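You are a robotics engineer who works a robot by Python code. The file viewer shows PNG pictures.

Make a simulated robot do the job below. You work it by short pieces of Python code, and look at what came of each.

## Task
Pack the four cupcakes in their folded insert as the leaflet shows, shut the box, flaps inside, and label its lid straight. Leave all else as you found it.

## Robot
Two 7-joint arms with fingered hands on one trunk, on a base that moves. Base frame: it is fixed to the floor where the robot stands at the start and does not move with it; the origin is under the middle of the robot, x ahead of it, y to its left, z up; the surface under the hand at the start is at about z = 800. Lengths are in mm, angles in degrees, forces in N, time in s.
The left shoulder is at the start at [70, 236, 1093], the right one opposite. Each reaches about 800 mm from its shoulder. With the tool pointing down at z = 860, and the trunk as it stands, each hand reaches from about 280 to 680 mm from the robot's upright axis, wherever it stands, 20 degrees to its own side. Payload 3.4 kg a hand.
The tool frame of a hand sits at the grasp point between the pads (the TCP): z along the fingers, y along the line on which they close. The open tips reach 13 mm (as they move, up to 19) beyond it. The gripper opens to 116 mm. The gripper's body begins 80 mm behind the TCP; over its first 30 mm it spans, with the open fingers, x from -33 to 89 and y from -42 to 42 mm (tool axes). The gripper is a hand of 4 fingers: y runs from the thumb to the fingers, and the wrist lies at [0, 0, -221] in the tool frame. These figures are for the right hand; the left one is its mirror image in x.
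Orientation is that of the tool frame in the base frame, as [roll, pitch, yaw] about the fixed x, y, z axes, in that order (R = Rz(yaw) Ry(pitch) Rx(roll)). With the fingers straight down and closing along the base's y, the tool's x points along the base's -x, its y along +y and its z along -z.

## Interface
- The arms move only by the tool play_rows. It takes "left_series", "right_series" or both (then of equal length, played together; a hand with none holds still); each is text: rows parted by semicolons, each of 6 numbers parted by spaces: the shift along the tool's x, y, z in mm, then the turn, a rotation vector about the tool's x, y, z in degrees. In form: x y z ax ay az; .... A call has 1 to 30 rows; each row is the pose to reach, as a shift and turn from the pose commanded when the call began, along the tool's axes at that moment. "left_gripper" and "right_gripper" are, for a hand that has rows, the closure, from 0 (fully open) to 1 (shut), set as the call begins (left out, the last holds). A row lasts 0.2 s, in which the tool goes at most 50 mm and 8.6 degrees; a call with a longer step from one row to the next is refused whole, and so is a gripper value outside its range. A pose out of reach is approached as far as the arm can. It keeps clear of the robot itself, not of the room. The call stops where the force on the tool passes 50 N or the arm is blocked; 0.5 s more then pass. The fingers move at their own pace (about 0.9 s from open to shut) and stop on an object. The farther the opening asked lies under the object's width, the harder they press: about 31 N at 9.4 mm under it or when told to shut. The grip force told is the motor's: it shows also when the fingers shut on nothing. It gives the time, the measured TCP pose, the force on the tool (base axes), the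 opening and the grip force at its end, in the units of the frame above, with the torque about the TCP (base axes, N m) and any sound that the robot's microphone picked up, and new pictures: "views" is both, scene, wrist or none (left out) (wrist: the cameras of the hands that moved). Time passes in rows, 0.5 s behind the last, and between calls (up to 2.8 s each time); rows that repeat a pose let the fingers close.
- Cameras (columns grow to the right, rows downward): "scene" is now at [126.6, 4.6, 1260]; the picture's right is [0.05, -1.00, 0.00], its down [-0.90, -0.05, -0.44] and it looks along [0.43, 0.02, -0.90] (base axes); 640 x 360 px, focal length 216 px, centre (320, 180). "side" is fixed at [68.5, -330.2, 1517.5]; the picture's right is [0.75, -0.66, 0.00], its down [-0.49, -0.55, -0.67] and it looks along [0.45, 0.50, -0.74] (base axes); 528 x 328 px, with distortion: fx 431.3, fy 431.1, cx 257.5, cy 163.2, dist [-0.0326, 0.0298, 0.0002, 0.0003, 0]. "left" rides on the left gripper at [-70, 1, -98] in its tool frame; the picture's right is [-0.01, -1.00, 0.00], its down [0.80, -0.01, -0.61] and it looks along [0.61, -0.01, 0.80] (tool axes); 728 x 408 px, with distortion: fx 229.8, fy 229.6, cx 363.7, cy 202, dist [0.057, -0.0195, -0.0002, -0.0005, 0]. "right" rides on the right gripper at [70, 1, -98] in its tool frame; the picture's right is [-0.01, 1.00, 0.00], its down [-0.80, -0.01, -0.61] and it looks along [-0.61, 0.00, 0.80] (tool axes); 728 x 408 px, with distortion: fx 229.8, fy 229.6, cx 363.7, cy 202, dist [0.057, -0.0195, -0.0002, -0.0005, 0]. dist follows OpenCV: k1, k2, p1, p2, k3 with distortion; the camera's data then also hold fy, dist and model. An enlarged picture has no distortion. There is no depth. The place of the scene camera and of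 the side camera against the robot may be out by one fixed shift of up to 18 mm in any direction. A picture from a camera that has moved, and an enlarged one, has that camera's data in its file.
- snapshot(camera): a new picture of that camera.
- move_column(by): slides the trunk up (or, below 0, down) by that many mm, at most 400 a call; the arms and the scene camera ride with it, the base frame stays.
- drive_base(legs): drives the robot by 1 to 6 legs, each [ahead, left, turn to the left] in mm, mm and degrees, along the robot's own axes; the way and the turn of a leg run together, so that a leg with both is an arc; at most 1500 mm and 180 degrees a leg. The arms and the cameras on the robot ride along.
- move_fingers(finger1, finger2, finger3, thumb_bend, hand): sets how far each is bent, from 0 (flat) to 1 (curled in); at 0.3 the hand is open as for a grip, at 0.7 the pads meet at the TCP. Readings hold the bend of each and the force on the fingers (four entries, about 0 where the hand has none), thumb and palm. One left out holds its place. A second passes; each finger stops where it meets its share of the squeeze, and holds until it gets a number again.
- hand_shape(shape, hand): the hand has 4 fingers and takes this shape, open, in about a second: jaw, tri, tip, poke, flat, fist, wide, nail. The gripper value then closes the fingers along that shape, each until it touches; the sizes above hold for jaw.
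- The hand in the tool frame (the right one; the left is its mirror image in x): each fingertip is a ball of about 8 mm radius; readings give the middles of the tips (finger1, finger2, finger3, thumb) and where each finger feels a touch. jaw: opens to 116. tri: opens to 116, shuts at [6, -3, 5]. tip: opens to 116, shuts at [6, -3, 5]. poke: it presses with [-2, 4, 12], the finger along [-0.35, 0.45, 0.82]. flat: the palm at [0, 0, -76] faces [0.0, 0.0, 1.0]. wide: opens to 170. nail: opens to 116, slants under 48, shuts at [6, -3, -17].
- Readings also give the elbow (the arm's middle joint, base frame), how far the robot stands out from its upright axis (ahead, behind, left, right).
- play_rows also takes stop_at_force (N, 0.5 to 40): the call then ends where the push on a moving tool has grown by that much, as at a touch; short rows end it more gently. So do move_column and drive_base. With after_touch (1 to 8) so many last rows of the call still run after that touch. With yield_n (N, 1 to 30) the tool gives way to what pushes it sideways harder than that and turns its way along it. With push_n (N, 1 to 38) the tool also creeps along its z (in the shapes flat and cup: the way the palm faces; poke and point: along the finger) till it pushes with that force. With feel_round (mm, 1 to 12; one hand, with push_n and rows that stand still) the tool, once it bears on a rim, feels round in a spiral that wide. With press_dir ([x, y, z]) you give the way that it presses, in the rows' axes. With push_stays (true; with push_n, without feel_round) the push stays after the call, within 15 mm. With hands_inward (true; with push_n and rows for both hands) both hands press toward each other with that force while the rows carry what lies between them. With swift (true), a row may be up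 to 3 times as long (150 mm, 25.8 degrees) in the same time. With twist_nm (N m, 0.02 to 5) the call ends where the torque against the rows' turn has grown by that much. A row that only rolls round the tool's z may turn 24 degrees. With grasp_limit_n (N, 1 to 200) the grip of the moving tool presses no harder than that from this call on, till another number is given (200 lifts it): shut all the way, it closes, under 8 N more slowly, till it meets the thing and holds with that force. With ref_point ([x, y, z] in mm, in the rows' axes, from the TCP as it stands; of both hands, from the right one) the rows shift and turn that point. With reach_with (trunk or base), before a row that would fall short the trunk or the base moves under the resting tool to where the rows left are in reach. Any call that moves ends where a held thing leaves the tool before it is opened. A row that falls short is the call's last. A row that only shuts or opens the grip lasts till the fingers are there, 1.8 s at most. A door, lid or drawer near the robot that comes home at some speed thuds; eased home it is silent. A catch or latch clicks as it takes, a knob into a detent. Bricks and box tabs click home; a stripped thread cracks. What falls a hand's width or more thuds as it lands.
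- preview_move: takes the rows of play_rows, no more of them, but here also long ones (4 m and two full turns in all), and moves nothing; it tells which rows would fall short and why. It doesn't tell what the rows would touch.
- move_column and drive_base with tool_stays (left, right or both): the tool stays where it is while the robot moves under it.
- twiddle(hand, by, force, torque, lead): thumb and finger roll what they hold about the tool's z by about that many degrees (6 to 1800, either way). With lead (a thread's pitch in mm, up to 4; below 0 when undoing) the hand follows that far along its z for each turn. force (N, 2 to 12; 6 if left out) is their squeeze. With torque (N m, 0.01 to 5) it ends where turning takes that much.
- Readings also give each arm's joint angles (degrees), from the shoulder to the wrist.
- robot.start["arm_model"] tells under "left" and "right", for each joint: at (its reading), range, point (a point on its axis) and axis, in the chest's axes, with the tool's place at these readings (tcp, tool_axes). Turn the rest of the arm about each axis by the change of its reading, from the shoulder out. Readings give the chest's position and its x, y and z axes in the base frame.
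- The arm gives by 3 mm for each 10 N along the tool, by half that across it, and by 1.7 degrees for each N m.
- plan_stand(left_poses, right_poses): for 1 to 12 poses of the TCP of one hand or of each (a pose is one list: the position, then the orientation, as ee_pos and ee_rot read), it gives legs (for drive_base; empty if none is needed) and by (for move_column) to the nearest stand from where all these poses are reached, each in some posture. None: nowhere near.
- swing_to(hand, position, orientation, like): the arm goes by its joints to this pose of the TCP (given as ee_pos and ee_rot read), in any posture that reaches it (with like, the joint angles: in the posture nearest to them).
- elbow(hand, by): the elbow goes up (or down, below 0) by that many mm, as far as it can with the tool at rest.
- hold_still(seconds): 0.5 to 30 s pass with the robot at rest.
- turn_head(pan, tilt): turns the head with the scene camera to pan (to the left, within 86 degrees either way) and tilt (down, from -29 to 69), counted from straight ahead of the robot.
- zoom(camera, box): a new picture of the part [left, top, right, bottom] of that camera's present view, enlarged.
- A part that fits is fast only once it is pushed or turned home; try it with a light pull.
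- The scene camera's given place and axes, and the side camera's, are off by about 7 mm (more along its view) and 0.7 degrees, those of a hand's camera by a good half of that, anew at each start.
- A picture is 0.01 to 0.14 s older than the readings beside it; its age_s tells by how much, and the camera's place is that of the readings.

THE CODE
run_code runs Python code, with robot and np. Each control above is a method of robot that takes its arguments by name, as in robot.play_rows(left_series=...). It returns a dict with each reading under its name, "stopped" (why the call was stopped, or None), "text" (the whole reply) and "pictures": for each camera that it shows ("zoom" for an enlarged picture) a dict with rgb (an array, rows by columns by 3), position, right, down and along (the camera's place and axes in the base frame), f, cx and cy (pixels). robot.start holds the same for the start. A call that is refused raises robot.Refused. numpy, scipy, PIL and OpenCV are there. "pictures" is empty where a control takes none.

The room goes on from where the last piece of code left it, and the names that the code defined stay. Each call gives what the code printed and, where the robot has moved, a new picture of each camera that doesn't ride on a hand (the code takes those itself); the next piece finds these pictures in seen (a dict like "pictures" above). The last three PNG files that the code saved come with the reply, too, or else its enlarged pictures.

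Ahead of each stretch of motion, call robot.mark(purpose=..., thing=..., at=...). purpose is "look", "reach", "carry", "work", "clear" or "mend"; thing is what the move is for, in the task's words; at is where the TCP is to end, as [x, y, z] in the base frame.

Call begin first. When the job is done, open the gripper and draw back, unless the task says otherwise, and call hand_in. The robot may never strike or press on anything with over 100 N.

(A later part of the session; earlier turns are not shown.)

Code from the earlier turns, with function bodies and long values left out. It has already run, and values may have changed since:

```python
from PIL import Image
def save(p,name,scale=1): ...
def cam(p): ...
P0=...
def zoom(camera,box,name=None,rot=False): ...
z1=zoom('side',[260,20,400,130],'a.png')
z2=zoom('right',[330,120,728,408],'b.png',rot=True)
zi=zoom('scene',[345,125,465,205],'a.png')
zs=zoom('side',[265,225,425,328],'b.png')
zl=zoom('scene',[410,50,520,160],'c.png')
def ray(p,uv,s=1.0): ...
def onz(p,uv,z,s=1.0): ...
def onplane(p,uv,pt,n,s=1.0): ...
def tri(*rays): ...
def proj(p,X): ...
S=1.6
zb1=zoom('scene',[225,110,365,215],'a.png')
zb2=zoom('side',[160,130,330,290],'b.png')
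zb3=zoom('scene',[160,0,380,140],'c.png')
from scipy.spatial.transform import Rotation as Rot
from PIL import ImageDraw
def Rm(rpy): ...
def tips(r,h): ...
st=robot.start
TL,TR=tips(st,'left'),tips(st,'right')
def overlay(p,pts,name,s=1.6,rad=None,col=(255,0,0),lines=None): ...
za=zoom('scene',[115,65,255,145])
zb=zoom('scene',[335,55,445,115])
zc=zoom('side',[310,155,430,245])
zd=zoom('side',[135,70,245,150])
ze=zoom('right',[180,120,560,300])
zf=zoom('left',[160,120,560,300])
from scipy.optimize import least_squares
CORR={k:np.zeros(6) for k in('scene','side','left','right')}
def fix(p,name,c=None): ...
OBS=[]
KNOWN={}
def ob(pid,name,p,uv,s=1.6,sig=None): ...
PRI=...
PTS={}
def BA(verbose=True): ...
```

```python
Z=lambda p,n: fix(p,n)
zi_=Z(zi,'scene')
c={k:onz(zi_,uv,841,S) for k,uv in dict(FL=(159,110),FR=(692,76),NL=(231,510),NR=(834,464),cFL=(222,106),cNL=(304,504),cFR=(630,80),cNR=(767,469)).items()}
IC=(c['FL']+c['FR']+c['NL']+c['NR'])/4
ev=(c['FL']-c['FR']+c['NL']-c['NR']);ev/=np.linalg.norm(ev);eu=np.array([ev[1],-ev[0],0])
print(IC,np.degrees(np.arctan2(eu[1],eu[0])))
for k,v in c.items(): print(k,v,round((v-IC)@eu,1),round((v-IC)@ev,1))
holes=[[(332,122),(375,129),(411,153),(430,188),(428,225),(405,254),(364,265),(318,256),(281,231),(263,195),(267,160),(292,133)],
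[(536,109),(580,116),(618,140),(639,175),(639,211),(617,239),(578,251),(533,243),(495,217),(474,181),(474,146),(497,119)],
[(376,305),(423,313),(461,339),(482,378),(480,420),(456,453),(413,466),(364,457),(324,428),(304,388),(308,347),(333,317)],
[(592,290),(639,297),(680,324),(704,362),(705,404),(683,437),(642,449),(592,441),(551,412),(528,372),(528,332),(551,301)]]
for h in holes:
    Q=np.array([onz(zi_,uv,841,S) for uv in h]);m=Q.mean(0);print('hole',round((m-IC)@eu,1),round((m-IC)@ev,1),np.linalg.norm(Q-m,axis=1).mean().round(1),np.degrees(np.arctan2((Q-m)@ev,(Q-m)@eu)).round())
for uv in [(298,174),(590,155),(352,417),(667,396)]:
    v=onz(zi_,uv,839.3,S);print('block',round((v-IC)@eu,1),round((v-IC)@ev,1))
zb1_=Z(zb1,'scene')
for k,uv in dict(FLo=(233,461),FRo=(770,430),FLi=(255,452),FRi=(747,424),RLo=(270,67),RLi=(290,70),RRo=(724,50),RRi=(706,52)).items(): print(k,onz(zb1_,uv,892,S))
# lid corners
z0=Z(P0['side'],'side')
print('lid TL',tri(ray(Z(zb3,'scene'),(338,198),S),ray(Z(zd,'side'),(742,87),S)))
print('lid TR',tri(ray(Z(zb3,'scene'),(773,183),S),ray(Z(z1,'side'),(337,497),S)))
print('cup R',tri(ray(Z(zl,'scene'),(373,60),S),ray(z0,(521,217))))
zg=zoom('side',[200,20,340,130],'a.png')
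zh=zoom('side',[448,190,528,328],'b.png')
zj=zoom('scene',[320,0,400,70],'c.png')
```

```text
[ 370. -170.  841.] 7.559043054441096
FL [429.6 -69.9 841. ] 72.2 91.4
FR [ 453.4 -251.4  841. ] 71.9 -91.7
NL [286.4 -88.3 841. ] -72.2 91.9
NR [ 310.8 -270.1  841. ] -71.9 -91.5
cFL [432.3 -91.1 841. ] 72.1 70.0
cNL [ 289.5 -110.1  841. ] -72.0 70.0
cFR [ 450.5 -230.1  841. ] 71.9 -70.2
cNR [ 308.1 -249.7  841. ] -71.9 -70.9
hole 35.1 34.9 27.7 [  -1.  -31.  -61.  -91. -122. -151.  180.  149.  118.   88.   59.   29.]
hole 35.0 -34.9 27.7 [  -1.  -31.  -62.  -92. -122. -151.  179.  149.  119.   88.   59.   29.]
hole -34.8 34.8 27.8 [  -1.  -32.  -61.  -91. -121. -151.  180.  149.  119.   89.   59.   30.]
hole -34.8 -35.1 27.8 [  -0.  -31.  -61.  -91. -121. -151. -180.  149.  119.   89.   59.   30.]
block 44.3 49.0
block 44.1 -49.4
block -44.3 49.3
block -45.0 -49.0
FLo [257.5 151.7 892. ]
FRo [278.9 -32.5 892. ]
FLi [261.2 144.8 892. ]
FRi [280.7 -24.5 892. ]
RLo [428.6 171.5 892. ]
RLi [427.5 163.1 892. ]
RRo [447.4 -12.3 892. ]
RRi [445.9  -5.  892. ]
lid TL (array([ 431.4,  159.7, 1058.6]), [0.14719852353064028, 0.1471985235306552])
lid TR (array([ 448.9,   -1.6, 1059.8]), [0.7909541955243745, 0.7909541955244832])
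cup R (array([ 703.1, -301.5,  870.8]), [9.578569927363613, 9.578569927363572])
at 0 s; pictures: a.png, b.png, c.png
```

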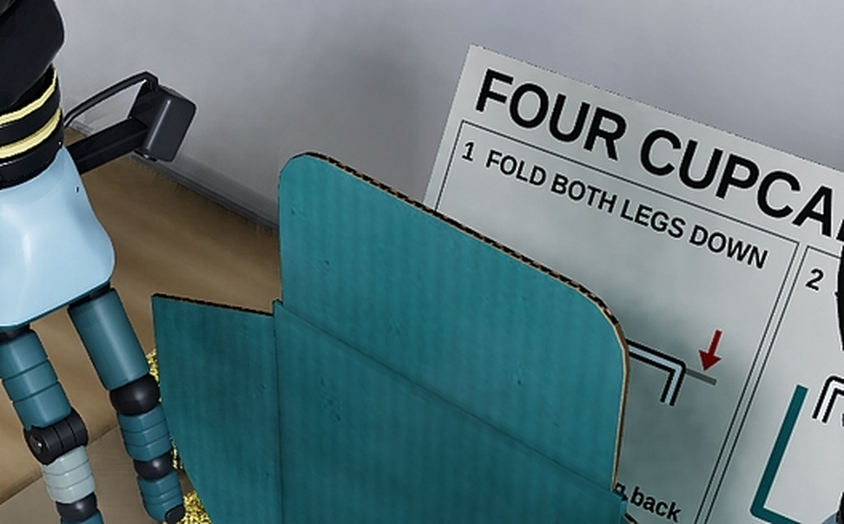

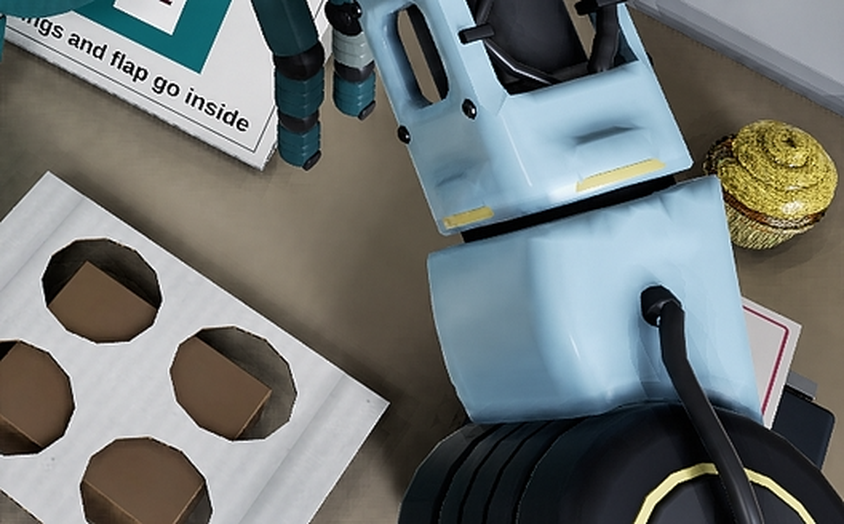

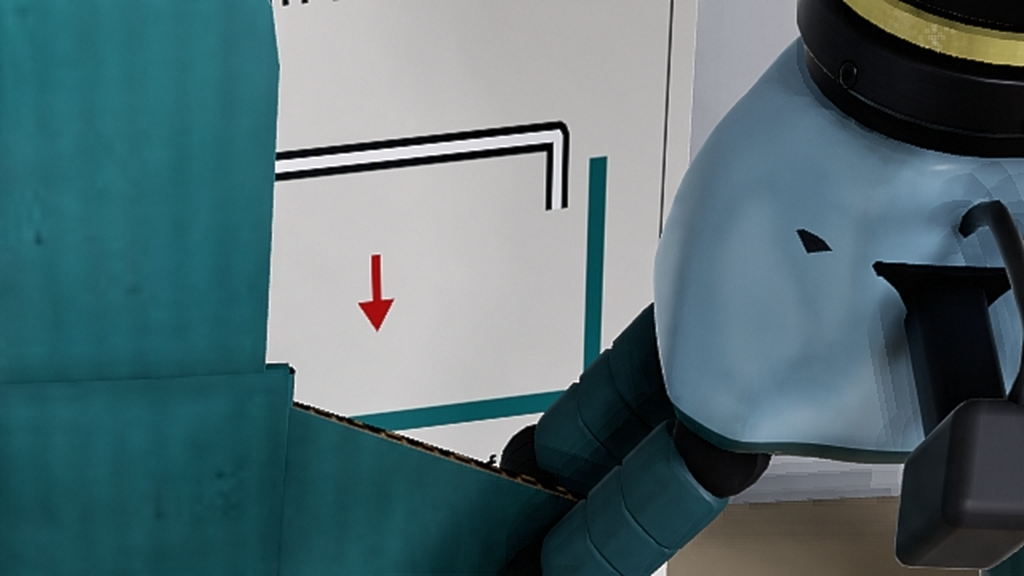

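```python
for n,a,b in [('arrow',(421,371),(471,186)),('wall2',(515,387),(585,152)),('two',(527,279),(496,11)),('legend',(381,403),(464,245))]:
    ob('lf_'+n,'side',z1,a,sig=1);ob('lf_'+n,'right',z2,(1163-b[0],653-b[1]),sig=1)
BA()
Q=np.array([PTS[k] for k in PTS if k.startswith('lf')]);m=Q.mean(0);n=np.linalg.svd(Q-m)[2][2];n*=np.sign(-n[0]);print(m,np.round(n,3),(Q-m)@n)
LFp,LFn=m,n
print('top left',onplane(Z(z1,'side'),(186,45),m,n,S))
print('back',onplane(Z(z1,'side'),(370,508),m,n,S))
print('top right',onplane(Z(P0['side'],'side'),(443,86),m,n))
print('cupR',tri(ray(Z(zl,'scene'),(370,64),S),ray(Z(zh,'side'),(786,162),S)))
for uv,p,nm in [((820,470),za,'scene'),((590,345),za,'scene')]: print(onz(Z(p,nm),uv,811,S))
```

```text
scene [1.84, 6.86, -15.31, -0.33, 0.13, -0.01]
side [-13.46, 0.62, -6.94, -0.01, -0.46, 0.12]
left [3.26, -1.9, 6.25, 0.07, 0.1, 0.23]
right [5.44, 0.54, -7.68, -0.18, -0.2, -0.25]
bFLb [261.4 155.8 804.3]
bFLt [258.5 152.  891.1]
bFRb [278.8 -32.  815.3]
bFRt [278.2 -32.  895.9]
bRRt [451.2 -12.1 889.1]
dNL [ 430.1 -293.7  882.3]
dNR [ 456.9 -402.9  881.9]
iFL [429.3 -69.8 840.9]
iFR [ 453.5 -251.7  840.7]
iNL [286.6 -88.3 841. ]
kFL [ 407.7 -115.8  838.8]
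kFR [ 420.5 -213.4  838.9]
kNL [ 319.2 -126.7  839.8]
labNL [ 460.  -305.2  884.3]
labNR [ 478.6 -378.9  883.8]
lfBR [ 528.1 -130.4  813.2]
lfT [531.6 -80.9 840.4]
lfW [533.1 -59.1 850. ]
lf_arrow [581.1  72.4 997.9]
lf_legend [570.3  81.6 981.6]
lf_two [ 612.7   51.3 1039.2]
lf_wall2 [ 597.1   36.6 1002.9]
nL [269.1  70.3 894.2]
nR [272.1  49.  891.3]
wL [ 425.6  229.8 1025.8]
wR [456.3 -70.8 963.3]
res L0 scene [0.7 1.3]
res L2 scene [-1.9 -0.4]
res R2 scene [ 1.2 -1.4]
res L0 left [ 1.2 -1.1]
res dNR right [-0.7  1.4]
[564.9  -4.1 932.1] [-0.8 -0.2  0.5] [ 1.1  0.1 -1.4  1.3  0.   0.3 -1.3]
top left [ 587.9  220.1 1076. ]
back [553.  66. 945.]
top right [ 672.3  -90.3 1072.5]
cupR (array([ 690.7, -304.6,  861.1]), [4.705879393558422, 4.705879393558268])
[465.7 263.6 811. ]
[520.1 365.8 811. ]
at 0 s; pictures: none, as the robot has not moved
```

```python
from scipy.spatial.transform import Slerp
D=np.diag([-1.,1,-1])
def RX(a): return Rot.from_euler('x',a,degrees=True).as_matrix()
def RY(a): return Rot.from_euler('y',a,degrees=True).as_matrix()
def RZ(a): return Rot.from_euler('z',a,degrees=True).as_matrix()
def ori(yaw=0,roll=0,pitch=0,spin=0): return RZ(yaw)@RX(roll)@RY(pitch)@RZ(spin)@D
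def rpy(R): return Rot.from_matrix(R).as_euler('xyz',degrees=True)
def ang(A,B): return np.degrees(Rot.from_matrix(A.T@B).magnitude())
LAST=dict(robot.start)
def meas(h,r=None):
    r=r or LAST; return np.array(r[h+'_ee_pos'],float),Rm(r[h+'_ee_rot'])
CMD={h:meas(h) for h in('left','right')}
def dense(start,wps,blend=25):
    P=[np.array(start[0],float)]+[np.array(w[0],float) for w in wps]; Rs=[start[1]]+[w[1] for w in wps]
    n=len(P); sl=Slerp(np.arange(n),Rot.from_matrix(np.array(Rs)))
    lin=lambda t:(np.array([np.interp(t,np.arange(n),[p[k] for p in P]) for k in range(3)]),sl(float(np.clip(t,0,n-1))))
    L=[max(np.linalg.norm(P[i+1]-P[i]),3*ang(Rs[i],Rs[i+1]),1e-6) for i in range(n-1)]
    out=[];t0=0
    for i in range(1,n):
        b=0 if i==n-1 else (wps[i-1][2] if len(wps[i-1])>2 else blend)
        a=min(b/L[i-1],.5) if b else 0; c=min(b/L[i],.5) if b else 0
        for t in np.linspace(t0,i-a,40): out.append(lin(t))
        if b:
            A,B,C=lin(i-a),lin(i),lin(i+c)
            for s in np.linspace(0,1,30):
                r1=A[1]*Rot.from_rotvec((A[1].inv()*B[1]).as_rotvec()*s); r2=B[1]*Rot.from_rotvec((B[1].inv()*C[1]).as_rotvec()*s)
                out.append(((1-s)**2*A[0]+2*s*(1-s)*B[0]+s*s*C[0], r1*Rot.from_rotvec((r1.inv()*r2).as_rotvec()*s)))
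        t0=i+c
    return out
def plan(h,wps,v=42,w=7.5,n=None,blend=25,start=None,ease=True):
    dn=dense(start or CMD[h],wps,blend)
    c=[0]
    for a,b in zip(dn[:-1],dn[1:]): c.append(c[-1]+max(np.linalg.norm(b[0]-a[0])/v,np.degrees((a[1].inv()*b[1]).magnitude())/w)+1e-9)
    c=np.array(c); T=c[-1]
    def prof(N):
        g=np.ones(N)
        if ease and N>=3: g[0]=.55;g[-1]=.45
        if ease and N>=7: g[0]=.4;g[1]=.8;g[-1]=.3;g[-2]=.7
        return g
    N=n
    if N is None:
        N=1
        while prof(N).sum()<T: N+=1
    s=np.cumsum(prof(N));s=s/s[-1]*T
    out=[]
    for x in s:
        i=min(max(np.searchsorted(c,x),1),len(c)-1); f=np.clip((x-c[i-1])/(c[i]-c[i-1]),0,1); a,b=dn[i-1],dn[i]
        out.append((a[0]+(b[0]-a[0])*f,(a[1]*Rot.from_rotvec((a[1].inv()*b[1]).as_rotvec()*f)).as_matrix()))
    return out
def series(h,poses):
    p0,R0=CMD[h];rows=[];prev=np.zeros(3)
    for p,R in poses:
        rv=Rot.from_matrix(R0.T@R).as_rotvec(degrees=True); a=np.linalg.norm(rv)
        if a>90:
            alt=rv*(a-360)/a
            if np.linalg.norm(alt-prev)<np.linalg.norm(rv-prev): rv=alt
        prev=rv
        rows.append(' '.join('%.2f'%x for x in list(R0.T@(p-p0))+list(rv)))
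    return '; '.join(rows)
def show(r,hs=('left','right')):
    print('t',r.get('time_s'),'stopped:',r.get('stopped'))
    for h in hs:
        print(' ',h,'pos',r[h+'_ee_pos'],'rot',r[h+'_ee_rot'],'F',r[h+'_contact_force'],'gap',r[h+'_finger_gap'],'grip',r[h+'_grasp_force'],'ff',r[h+'_finger forces'],'| err',meas(h,r)[0]-CMD[h][0],round(ang(meas(h,r)[1],CMD[h][1]),1))
        print('    q',r[h+'_joint angles'],'elbow',r[h+'_elbow'])
    known=tuple(robot.start.keys())
    ex=[l for l in r['text'].split('\n') if l.split(':')[0] not in known]
    if ex: print('  extra:',ex)
def play(left=None,right=None,lg=None,rg=None,quiet=False,**kw):
    global LAST
    a={};N=max(len(left or []),len(right or []))
    for h,ps,g in(('left',left,lg),('right',right,rg)):
        if ps:
            ps=list(ps)+[ps[-1]]*(N-len(ps)); a[h+'_series']=series(h,ps)
            if g is not None: a[h+'_gripper']=float(g)
    r=robot.play_rows(**a,**kw); LAST=r
    for h,ps in(('left',left),('right',right)):
        if ps: CMD[h]=meas(h,r) if (r['stopped'] or 'push_n' in kw or 'yield_n' in kw) else ps[-1]
    if not quiet: show(r,[h for h,ps in(('left',left),('right',right)) if ps])
    return r
def prev(left=None,right=None):
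    a={}
    if left: a['left_series']=series('left',left)
    if right: a['right_series']=series('right',right)
    print(robot.preview_move(**a)['text'])
def G(gap): return float(np.clip(1-gap/116.,0,1))
YI=7.56
def I(u,v,z=0): return np.array([370.,-170,841])+RZ(YI)@np.array([u,v,z])
look=(np.array([555.,-190,948]),ori(4,20))
pl=plan('right',[(np.array([462.,-160,972]),ori(1,6)),look]);print(len(pl));prev(right=pl)
prev(right=[look,(I(-19,-54,40),ori(YI)),(I(-19,-54,13),ori(YI)),(I(-19,-48,0),ori(YI,30)),(I(-19,0,40),ori(YI)),(I(-19,54,13),ori(YI)),(I(-19,48,0),ori(YI,-30))])
```

```text
5
every row is in reach
right fingertips at the last pose, as now bent (base frame): [[531.0, -128.0, 965.0], [569.0, -125.0, 965.0], [578.0, -249.0, 919.0], [540.0, -252.0, 919.0]]
every row is in reach
right fingertips at the last pose, as now bent (base frame): [[319.0, -73.0, 803.0], [356.0, -68.0, 803.0], [371.0, -182.0, 868.0], [334.0, -187.0, 868.0]]
at 0 s; pictures: scene, side
```

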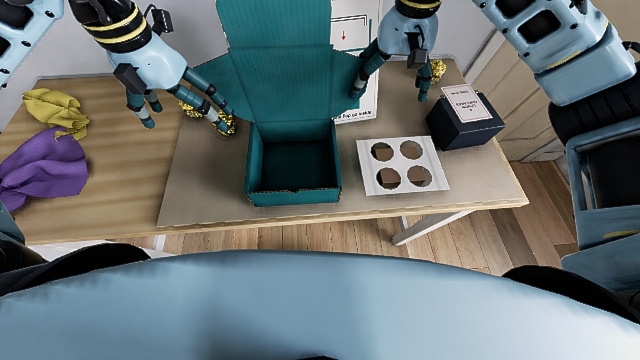

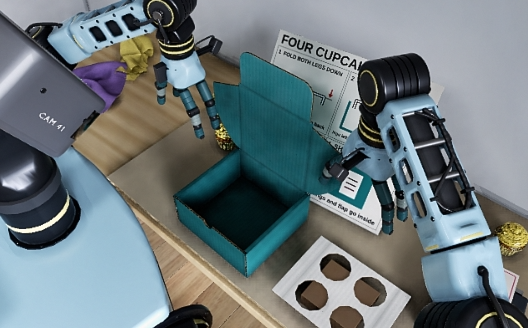

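```python
robot.mark(purpose='look',thing='leaflet',at=[555,-190,948])
r=play(right=pl,rg=G(42),views='wrist')
print(r['right_fingertips'],r['right_bend'])
P1=r['pictures']['right']; save(P1,'a.png',1.5)
z4=zoom('right',[400,0,728,200],'b.png',rot=True)
z5=zoom('side',[260,20,460,240],'c.png')
```

```text
t 1.6 stopped: None
  right pos [554.7, -192.6, 949.4] rot [159.8, -0.2, -176.0] F [-0.3, -0.6, -0.3] gap 39.5 grip 0.1 ff [0.0, 0.1, 0.0, 0.0, 0.0, 0.1] | err [-0.3 -2.6  1.4] 0.3
    q [80.2, 40.3, -62.7, 74.9, 95.0, -98.2, -59.1] elbow [296.4, -393.9, 1071.5]
  extra: ["right joints allow a turn about the tool's z of: [230.0, -110.0]"]
[[18.5, 27.2, 3.9], [-19.3, 27.4, 3.5], [-19.0, -28.2, 4.2], [18.7, -27.4, 3.9]] [0.57, 0.57, 0.57, 0.56]
at 2 s; pictures: scene, side, a.png, b.png, c.png
```

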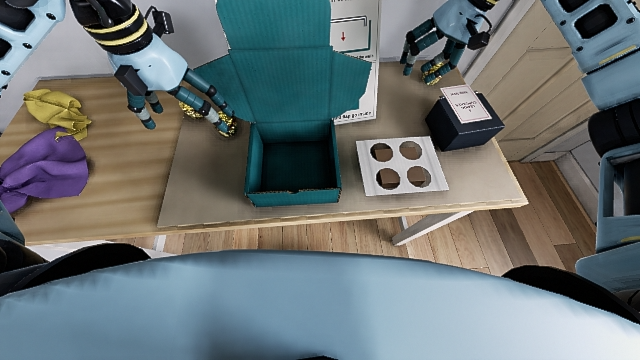

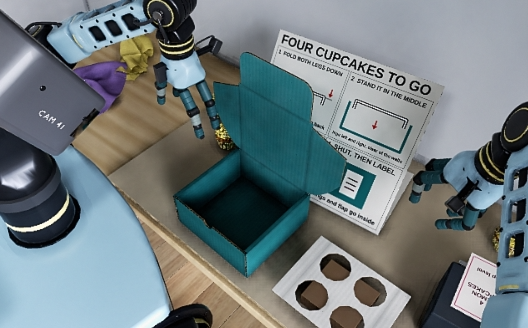

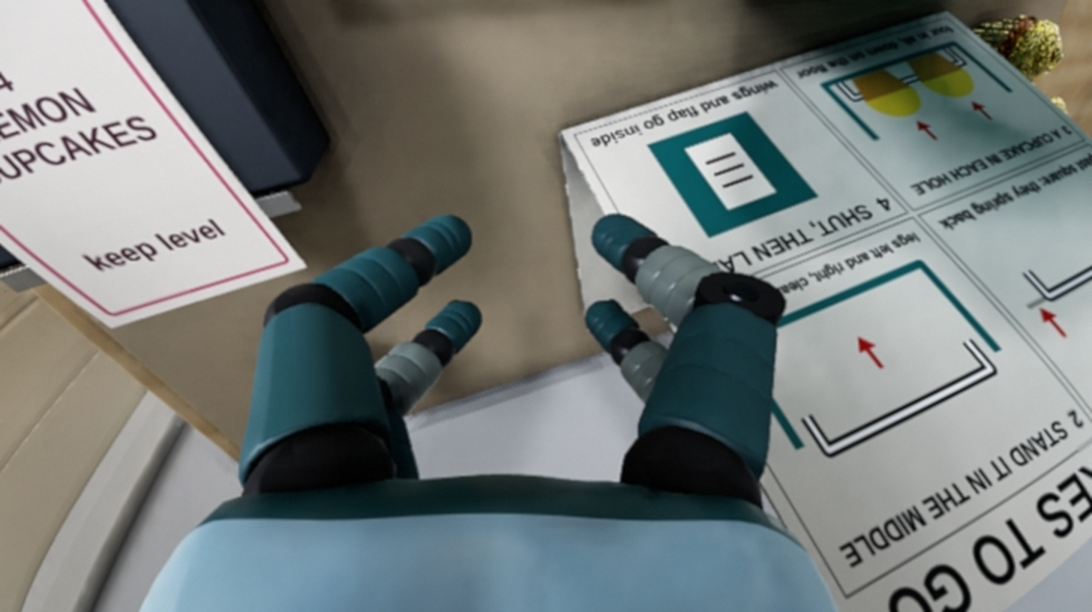

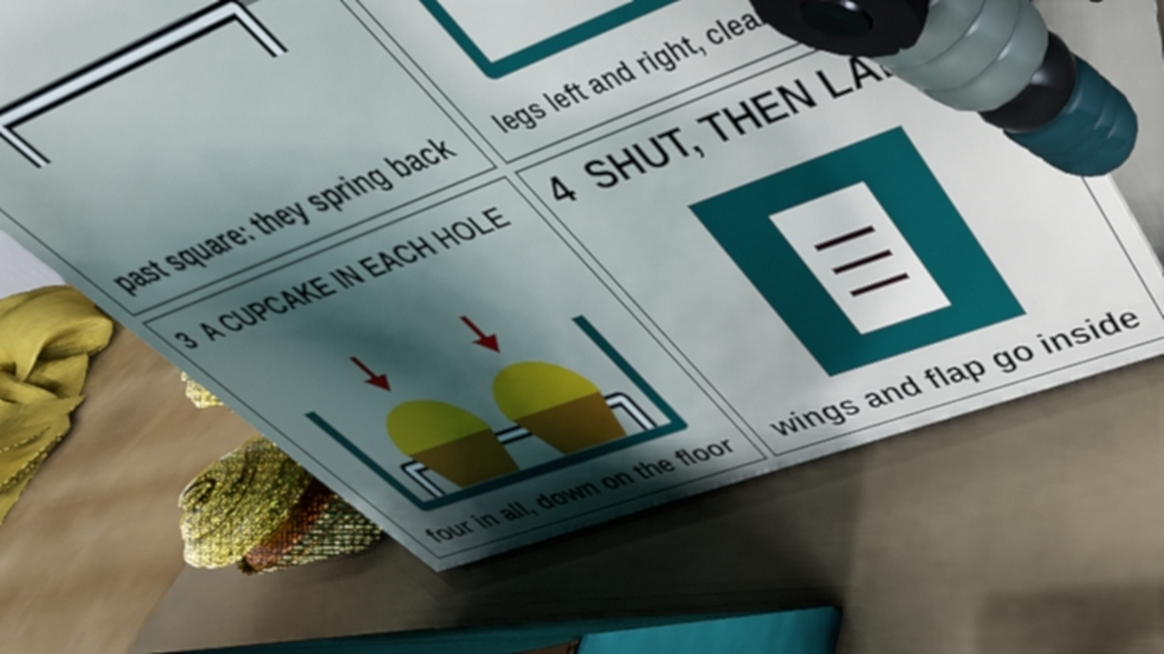

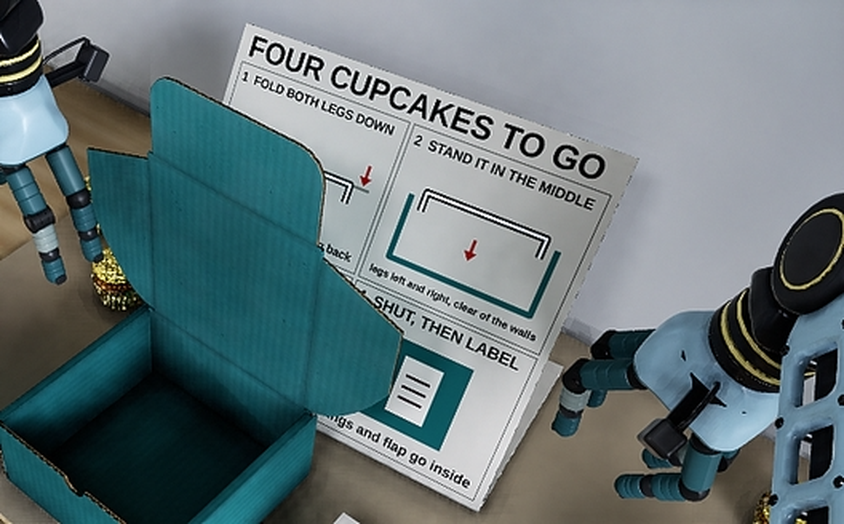

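```python
R1=r; TR1=tips(r,'right')
z6=zoom('right',[0,40,320,260],'a.png')
z7=zoom('side',[400,140,528,250]); overlay(fix(z7,'side'),TR1,'b.png',rad=8)
z8=zoom('scene',[385,0,525,130]); overlay(fix(z8,'scene'),TR1,'c.png',rad=8)
S1={k:seen[k] for k in seen}
```

```text
at 2 s; pictures: a.png, b.png, c.png
```

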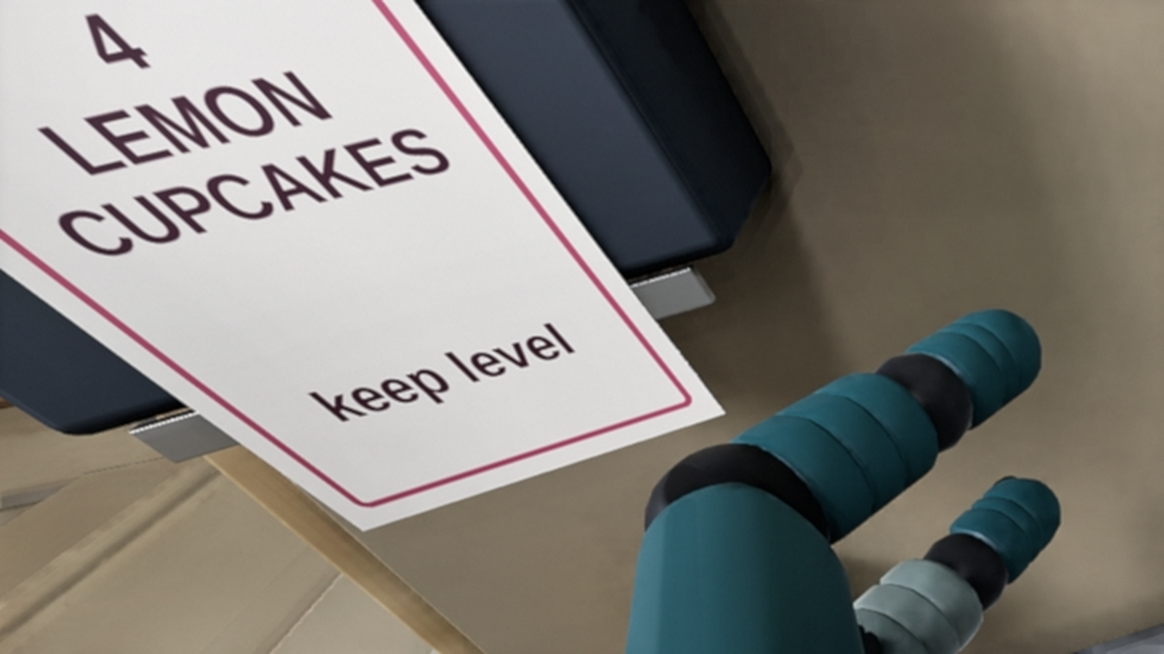

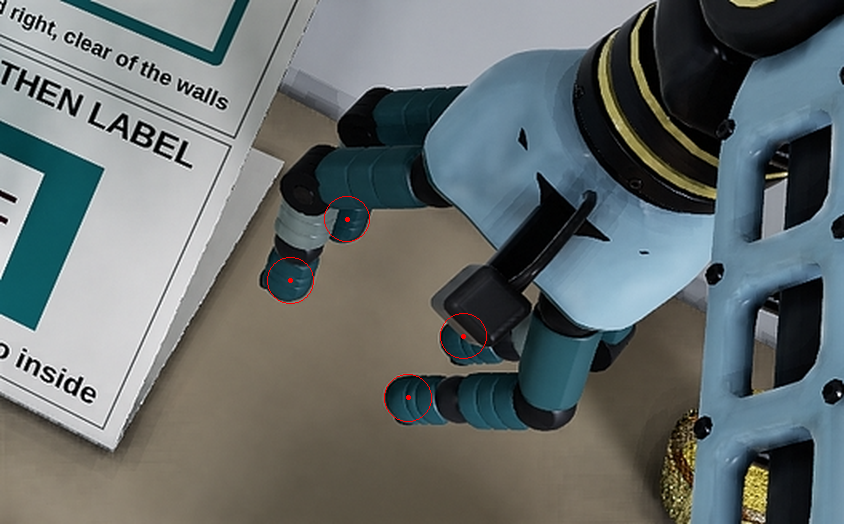

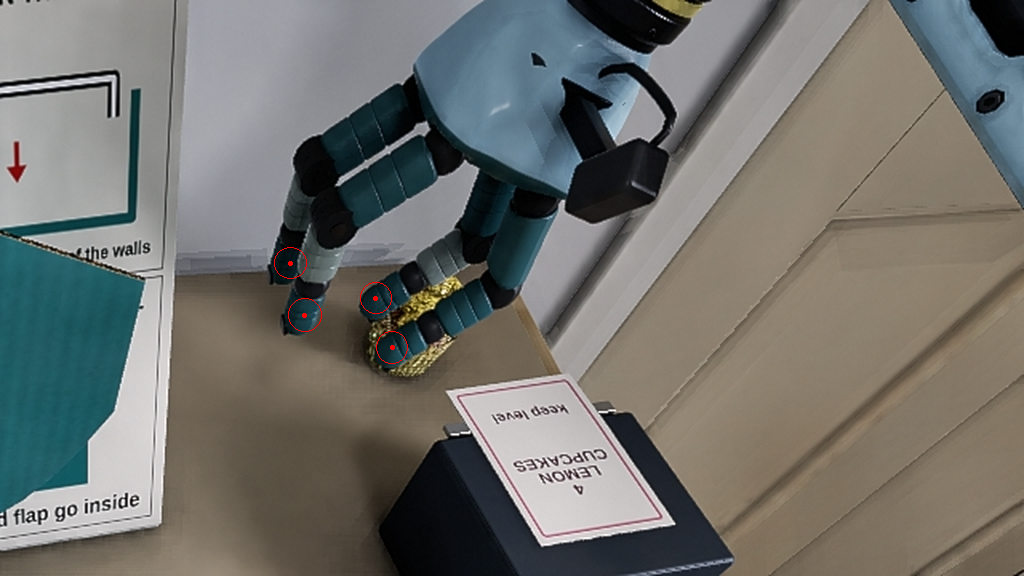

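```python
for i in range(4): KNOWN['R1_%d'%i]=TR1[i]
for pid,n,p,uv in [('R1_0','side',z7,(289,279)),('R1_1','side',z7,(347,217)),('R1_3','side',z7,(408,399)),('R1_0','scene',z8,(303,316)),('R1_3','scene',z8,(393,351)),('R1_2','scene',z8,(377,301)),('R1_3','right',z6,(996,355)),('R1_2','right',z6,(1022,514))]:
    ob(pid,n,p,uv,sig=1.2)
ob('labFL','right',z6,(724,412));ob('labFL','scene',zl,(385,197));ob('labFL','side',zh,(801,325)) if False else None
ob('labFR','right',z6,(363,531));ob('labFR','scene',zl,(530,177))
ob('peelL','right',z6,(716,301));ob('peelL','scene',zl,(382,239))
ob('peelR','right',z6,(178,462));ob('peelR','scene',zl,(578,209))
ob('lfBR','right',P1,(560,131),1.5,sig=1);ob('lfT','right',P1,(648,146),1.5,sig=1);ob('lfW','right',P1,(685,147),1.5,sig=1)
ob('lfBR','side',z7,(111,447))
BA(False); print({k:np.round(v,2).tolist() for k,v in CORR.items()})
for k in PTS:
    if k[:3] in('lab','pee','iFL','iFR','iNL','bFL','bFR','dNL','dNR','lfB'): print(k,PTS[k])
p,R=meas('right',R1)
for nm,a,b in [('thumb DIP',(450,398),(429,326)),('thumb PIP',(545,402),(500,287)),('thumb base',(562,315),(536,200)),('f1 DIP',(296,247),(311,283)),('f1 PIP',(305,183),(335,222)),('f1 base',(432,180),(447,150))]:
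    o=[R.T@(onplane(fix(pp,n),uv,p+R[:,0]*19,R[:,0],S)-p) for pp,n,uv in((z7,'side',a),(z8,'scene',b))]
    print(nm,o)
z9=zoom('side',[440,240,528,328],'a.png')
z10=zoom('scene',[160,70,260,145],'b.png')
z11=zoom('side',[190,80,270,160],'c.png')
```

```text
{'scene': [2.66, 6.55, -15.2, -0.3, 0.08, -0.1], 'side': [-9.73, 3.25, -6.0, 0.19, -0.71, 0.08], 'left': [3.27, -1.91, 6.17, 0.08, 0.12, 0.21], 'right': [6.47, 1.69, -7.45, 0.0, -0.39, -0.33]}
bFLb [261.3 154.8 806. ]
bFLt [258.8 151.7 891.1]
bFRb [279.2 -32.4 816. ]
bFRt [278.9 -32.5 895.8]
dNL [ 430.2 -293.   883.6]
dNR [ 456.5 -401.1  884.1]
iFL [429.4 -69.8 841.7]
iFR [ 453.5 -251.2  842. ]
iNL [287.2 -88.6 841.5]
labNL [ 460.1 -304.5  885.7]
labNR [ 478.3 -377.3  885.8]
lfBR [ 526.3 -129.9  816.2]
labFL [ 567.3 -275.7  886.9]
labFR [ 587.1 -349.3  885.1]
peelL [ 542.1 -270.3  885. ]
peelR [ 566.7 -366.2  885.1]
thumb DIP [array([ 19. , -33.7, -11.2]), array([ 19. , -34. , -12.8])]
thumb PIP [array([ 19. , -49.2, -41.5]), array([ 19. , -48.9, -40.3])]
thumb base [array([ 19. , -27.9, -74.2]), array([ 19. , -27.9, -76.5])]
f1 DIP [array([ 19. ,  35.5, -10.7]), array([ 19. ,  37.1, -11.8])]
f1 PIP [array([ 19. ,  50.5, -36.3]), array([ 19. ,  47.6, -39.1])]
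f1 base [array([ 19. ,  27.7, -77.2]), array([ 19. ,  25.8, -79.2])]
at 2 s; pictures: a.png, b.png, c.png
```

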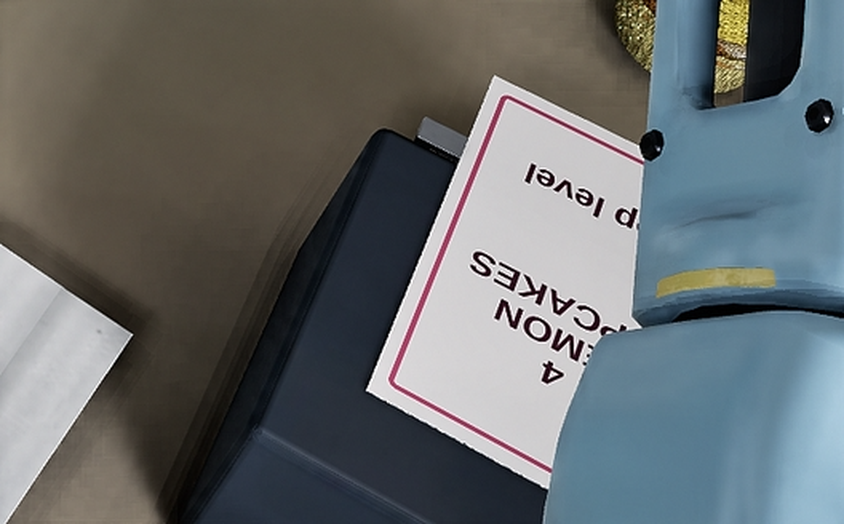

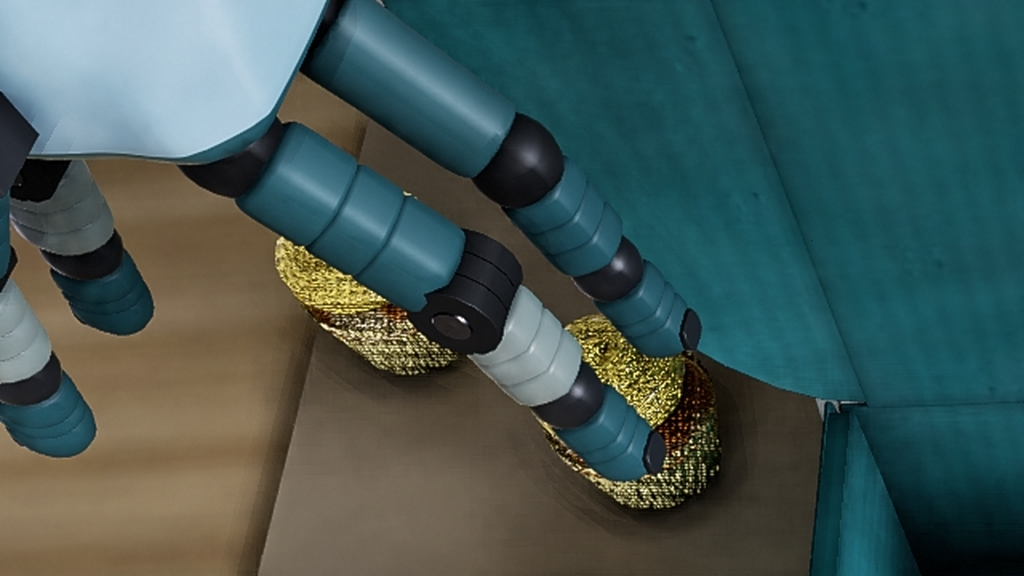

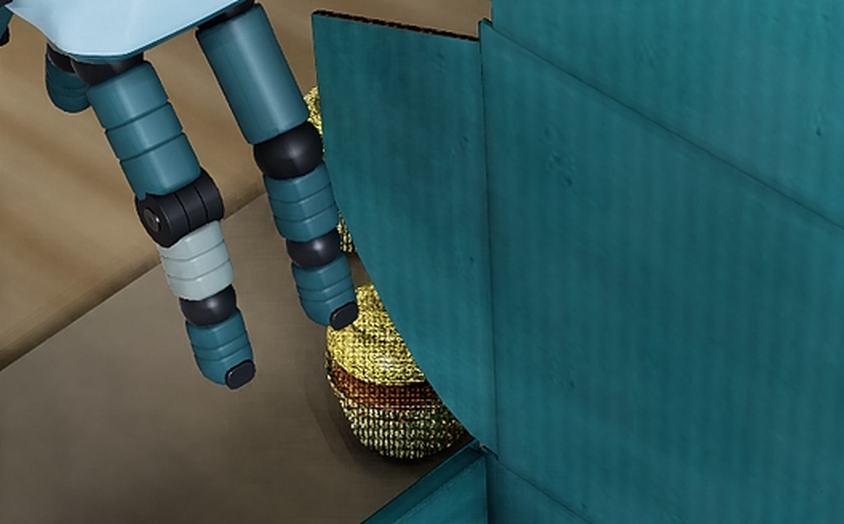

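```python
def finger_pts(tipy,tipz=4.5):
    b=np.array([27.,-77]);t=np.array([abs(tipy),tipz]);d=np.linalg.norm(t-b);L1,L2=44.,49.5
    a=(L1*L1-L2*L2+d*d)/(2*d);h=np.sqrt(max(L1*L1-a*a,0));e=(t-b)/d
    k=b+a*e+h*np.array([e[1],-e[0]]); return b,k,t
for y in (66,50,37.5,33,27.5,18,8): b,k,t=finger_pts(y);print(y,k,np.degrees(np.arctan2(k[0]-t[0],t[1]-k[1])).round())
hov=(I(0,-44.5,34),ori(YI))
robot.mark(purpose='reach',thing='insert, right leg',at=I(0,-44.5,12).round().tolist())
r=play(right=plan('right',[(I(25,-42,75),ori(YI,3)),hov],blend=40),rg=G(61),views='wrist')
print(r['right_fingertips'],r['right_bend'])
R2=r;P2=r['pictures']['right']
ins=[I(72,91.5),I(72,-91.5),I(-72,-91.5),I(-72,91.5),I(72,91.5)]
LN=[ins,[I(72,70),I(-72,70)],[I(72,-70),I(-72,-70)]]+[[I(a+27.8*np.cos(t),b+27.8*np.sin(t)) for t in np.radians(np.arange(0,361,30))] for a in(-35,35) for b in(-35,35)]
z12=zoom('right',[130,0,680,310]);overlay(fix(z12,'right'),tips(r,'right'),'a.png',rad=8,lines=LN)
z13=zoom('side',[270,220,440,328]);overlay(fix(z13,'side'),tips(r,'right'),'b.png',rad=8,lines=LN)
z14=zoom('scene',[335,110,475,205]);overlay(fix(z14,'scene'),tips(r,'right'),'c.png',rad=8,lines=LN)
```

```text
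66 [ 56.1 -44. ] -12.0
50 [ 56.7 -44.5] 8.0
37.5 [ 53.9 -42.2] 19.0
33 [ 52.4 -41.1] 23.0
27.5 [ 50.1 -39.5] 27.0
18 [ 45.1 -36.9] 33.0
8 [ 38.5 -34.5] 38.0
t 3.9 stopped: None
  right pos [375.2, -215.5, 874.8] rot [179.6, -0.1, -172.1] F [0.5, 0.0, 0.4] gap 60.8 grip 0.1 ff [0.0, 0.1, 0.1, 0.1, 0.0, 0.0] | err [-0.7 -1.4 -0.2] 0.5
    q [72.3, 64.4, -70.6, 128.4, 86.3, -97.0, -35.3] elbow [209.4, -473.6, 1059.1]
  extra: ["right joints allow a turn about the tool's z of: [200.0, -130.0]"]
[[18.5, 37.5, 5.6], [-19.2, 38.0, 5.3], [-19.2, -37.7, 5.2], [18.8, -38.9, 5.5]] [0.49, 0.49, 0.49, 0.49]
at 4 s; pictures: scene, side, a.png, b.png, c.png
```

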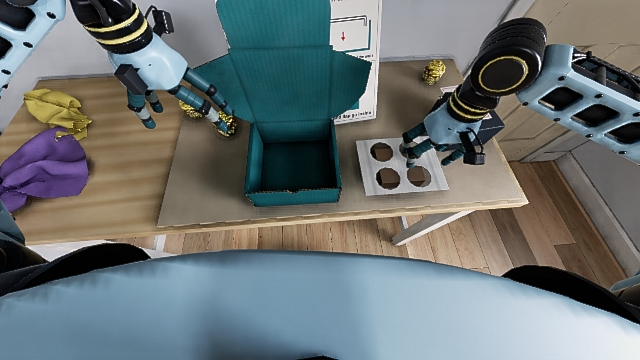

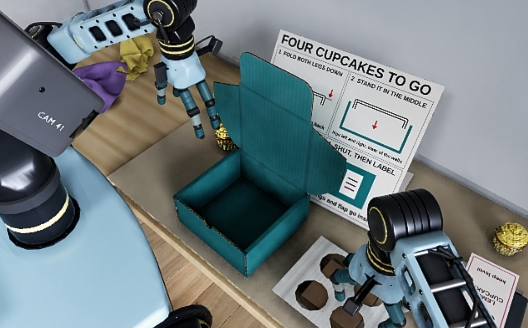

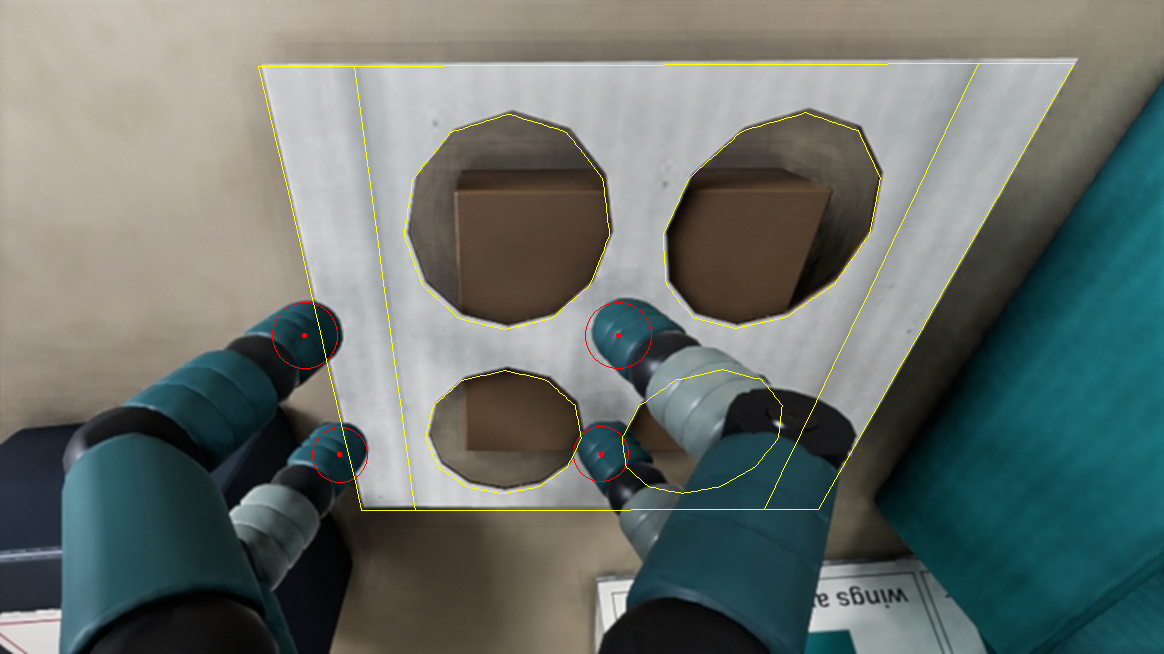

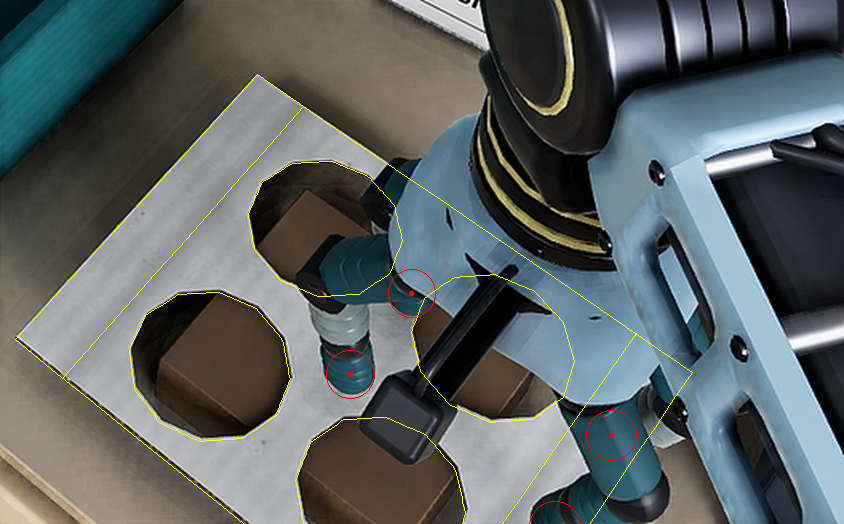

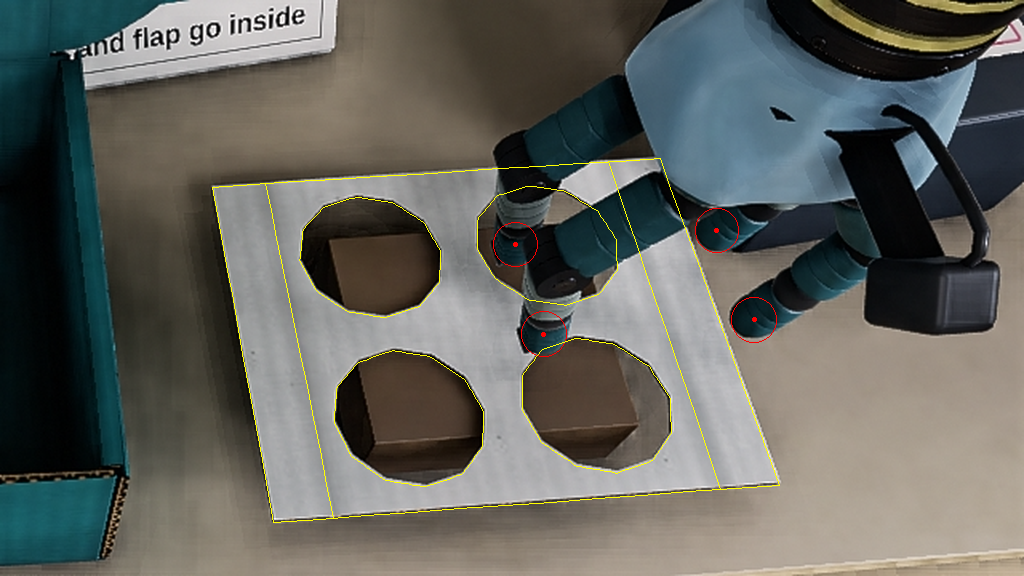

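```python
eu=RZ(YI)[:,0];ev=RZ(YI)[:,1]
print('block bottom',onplane(fix(z14,'scene'),(420,470),I(-44.5,0),eu,S),onplane(fix(z12,'right'),(530,169),I(-44.5,0),eu,S), tri(ray(fix(z12,'right'),(462,170),S),ray(fix(z14,'scene'),(604,458),S)))
for n,uv in dict(iNR=(259,66),iNL=(1078,58),iFR=(361,510)).items(): ob(n,'right',z12,uv)
ob('iNR','scene',z14,(780,485));ob('iNR','scene',zi,(834,464));ob('iFL','side',z13,(258,74));ob('iNL','side',z13,(15,338))
ob('kNR','right',z12,(456,192));ob('kNR','scene',z14,(637,426));ob('kNL','right',z12,(831,189));ob('kFR','right',z12,(467,449))
TR2=tips(R2,'right')
for i in range(4): KNOWN['R2_%d'%i]=TR2[i]
for pid,n,p,uv in [('R2_0','right',z12,(624,332)),('R2_3','right',z12,(306,335)),('R2_2','right',z12,(339,452)),('R2_1','right',z12,(604,450)),('R2_3','scene',z14,(754,319)),('R2_2','scene',z14,(716,230)),('R2_0','side',z13,(350,371))]: ob(pid,n,p,uv,sig=1)
ob('bRRb','right',z12,(874,499));ob('bRRb','side',zb2,(625,291),sig=1.5)
BA(False); print({k:np.round(v,2).tolist() for k,v in CORR.items()})
for k in PTS:
    if k[0] in 'ikb': print(k,PTS[k],RZ(YI).T@(PTS[k]-I(0,0)))
```

```text
block bottom [ 322.7 -151.6  812.5] [ 329.4 -202.3  801.7] (array([ 331.2, -223.4,  812. ]), [0.6295243460925837, 0.6295243460926531])
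{'scene': [2.1, 6.64, -15.64, -0.33, 0.12, -0.06], 'side': [-11.26, 3.17, -7.34, 0.18, -0.6, 0.14], 'left': [3.25, -1.94, 6.22, 0.07, 0.11, 0.23], 'right': [6.09, 2.67, -7.33, 0.15, -0.42, -0.15]}
bFLb [261.3 155.5 805.3] [-64.9 336.9 -35.7]
bFLt [258.6 152.  891.2] [-68.  333.8  50.2]
bFRb [279.  -32.2 815.4] [-72.1 148.6 -25.6]
bFRt [278.6 -32.3 895.5] [-72.4 148.6  54.5]
bRRt [451.6 -12.1 889.1] [101.6 145.7  48.1]
iFL [430.  -69.8 840.4] [72.6 91.5 -0.6]
iFR [ 453.6 -251.8  841.2] [ 72.1 -92.1   0.2]
iNL [286.6 -88.6 841.4] [-72.   91.7   0.4]
kFL [ 408.2 -115.8  838.7] [45.  48.7 -2.3]
kFR [ 420.5 -213.4  838.8] [ 44.3 -49.7  -2.2]
kNL [ 319.3 -127.1  839.5] [-44.6  49.2  -1.5]
bRRb [451.7 -10.2 807.4] [102.  147.7 -33.6]
iNR [ 310.9 -270.5  840.8] [-71.8 -91.9  -0.2]
kNR [ 332.1 -224.   838.8] [-44.7 -48.6  -2.2]
at 4 s; pictures: none, as the robot has not moved
```

```python
def toI(X): return (np.atleast_2d(X)-I(0,0))@RZ(YI)
robot.mark(purpose='work',thing='insert, right leg',at=I(0,-44,11).round().tolist())
r=play(right=plan('right',[(I(0.5,-43.8,11.3),ori(YI))],v=8))
print(toI(tips(r,'right')),r['right_moment'])
```

```text
t 5.0 stopped: None
  right pos [376.2, -212.5, 854.7] rot [179.6, 0.0, -172.2] F [0.5, -0.3, 4.2] gap 60.8 grip 0.1 ff [1.8, 1.3, 1.0, 0.0, 0.1, 0.1] | err [-0.1  0.9  2.4] 0.5
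    q [69.9, 63.9, -72.2, 127.9, 83.0, -94.6, -35.5] elbow [212.0, -472.3, 1052.9]
  extra: ['right_touch: [[18.5, 42.5, 12.4], [-20.7, 42.7, 12.8], [-19.4, -42.3, 12.6], -]', "right joints allow a turn about the tool's z of: [210.0, -130.0]"]
[[-18.1  -5.5   8.4]
 [ 19.6  -4.8   8.7]
 [ 19.9 -80.5   8.2]
 [-18.1 -81.9   7.9]] [0.07, 0.0, -0.01]
at 5 s; pictures: scene, side
```

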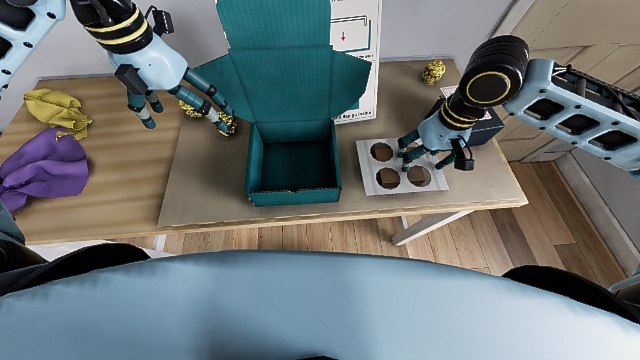

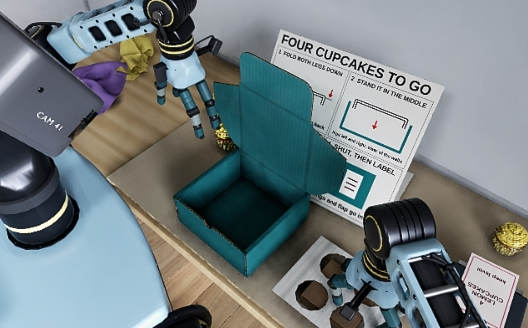

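```python
def foldpose(side,th,half=38.,vin=6.0,zin=5.0,u=0.5):
    # side -1: right leg, +1: left leg; inner ball centre commanded at |v|=vin+roll, height zin
    R=ori(YI,-side*th); inner=I(u,side*(vin+8*np.radians(th)),zin)
    return (inner-R@np.array([0,-side*half,5.4]),R)
r=play(right=[foldpose(-1,t) for t in (1.5,4.5,8,11.5,14.5,17,18)],views='wrist')
print(toI(tips(r,'right')),r['right_moment'])
def legshot(side,r,name,phi=None):
    p=zoom('right',[130,60,600,300]); overlay(fix(p,'right'),tips(r,'right'),name,rad=8,lines=[[I(72,70),I(72,-70),I(-72,-70),I(-72,70),I(72,70)]]);return p
za1=zoom('right',[130,0,680,310]);overlay(fix(za1,'right'),tips(r,'right'),'a.png',rad=8,lines=LN)
za2=zoom('scene',[335,110,475,205]);overlay(fix(za2,'scene'),tips(r,'right'),'c.png',rad=8,lines=LN)
```

```text
t 6.9 stopped: None
  right pos [375.5, -215.9, 840.0] rot [161.7, 0.0, -172.4] F [0.8, -0.4, 6.5] gap 61.4 grip 5.1 ff [3.5, 3.3, 1.8, 0.0, 1.6, 0.1] | err [-1.1 -0.   0.6] 0.3
    q [62.5, 74.8, -69.0, 124.6, 95.0, -77.3, -50.8] elbow [159.6, -493.8, 1059.3]
  extra: ['right_touch: [[20.5, 40.9, 13.8], [-19.4, 40.8, 13.1], [-18.6, -32.4, 8.4], [19.8, -31.5, 8.4]]', "right joints allow a turn about the tool's z of: [220.0, -120.0]"]
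[[-19.5  -7.4   6.9]
 [ 18.2  -7.6   6.8]
 [ 18.6 -80.4 -17.8]
 [-19.4 -81.  -17.9]] [0.25, 0.08, -0.01]
at 7 s; pictures: scene, side, a.png, c.png
```

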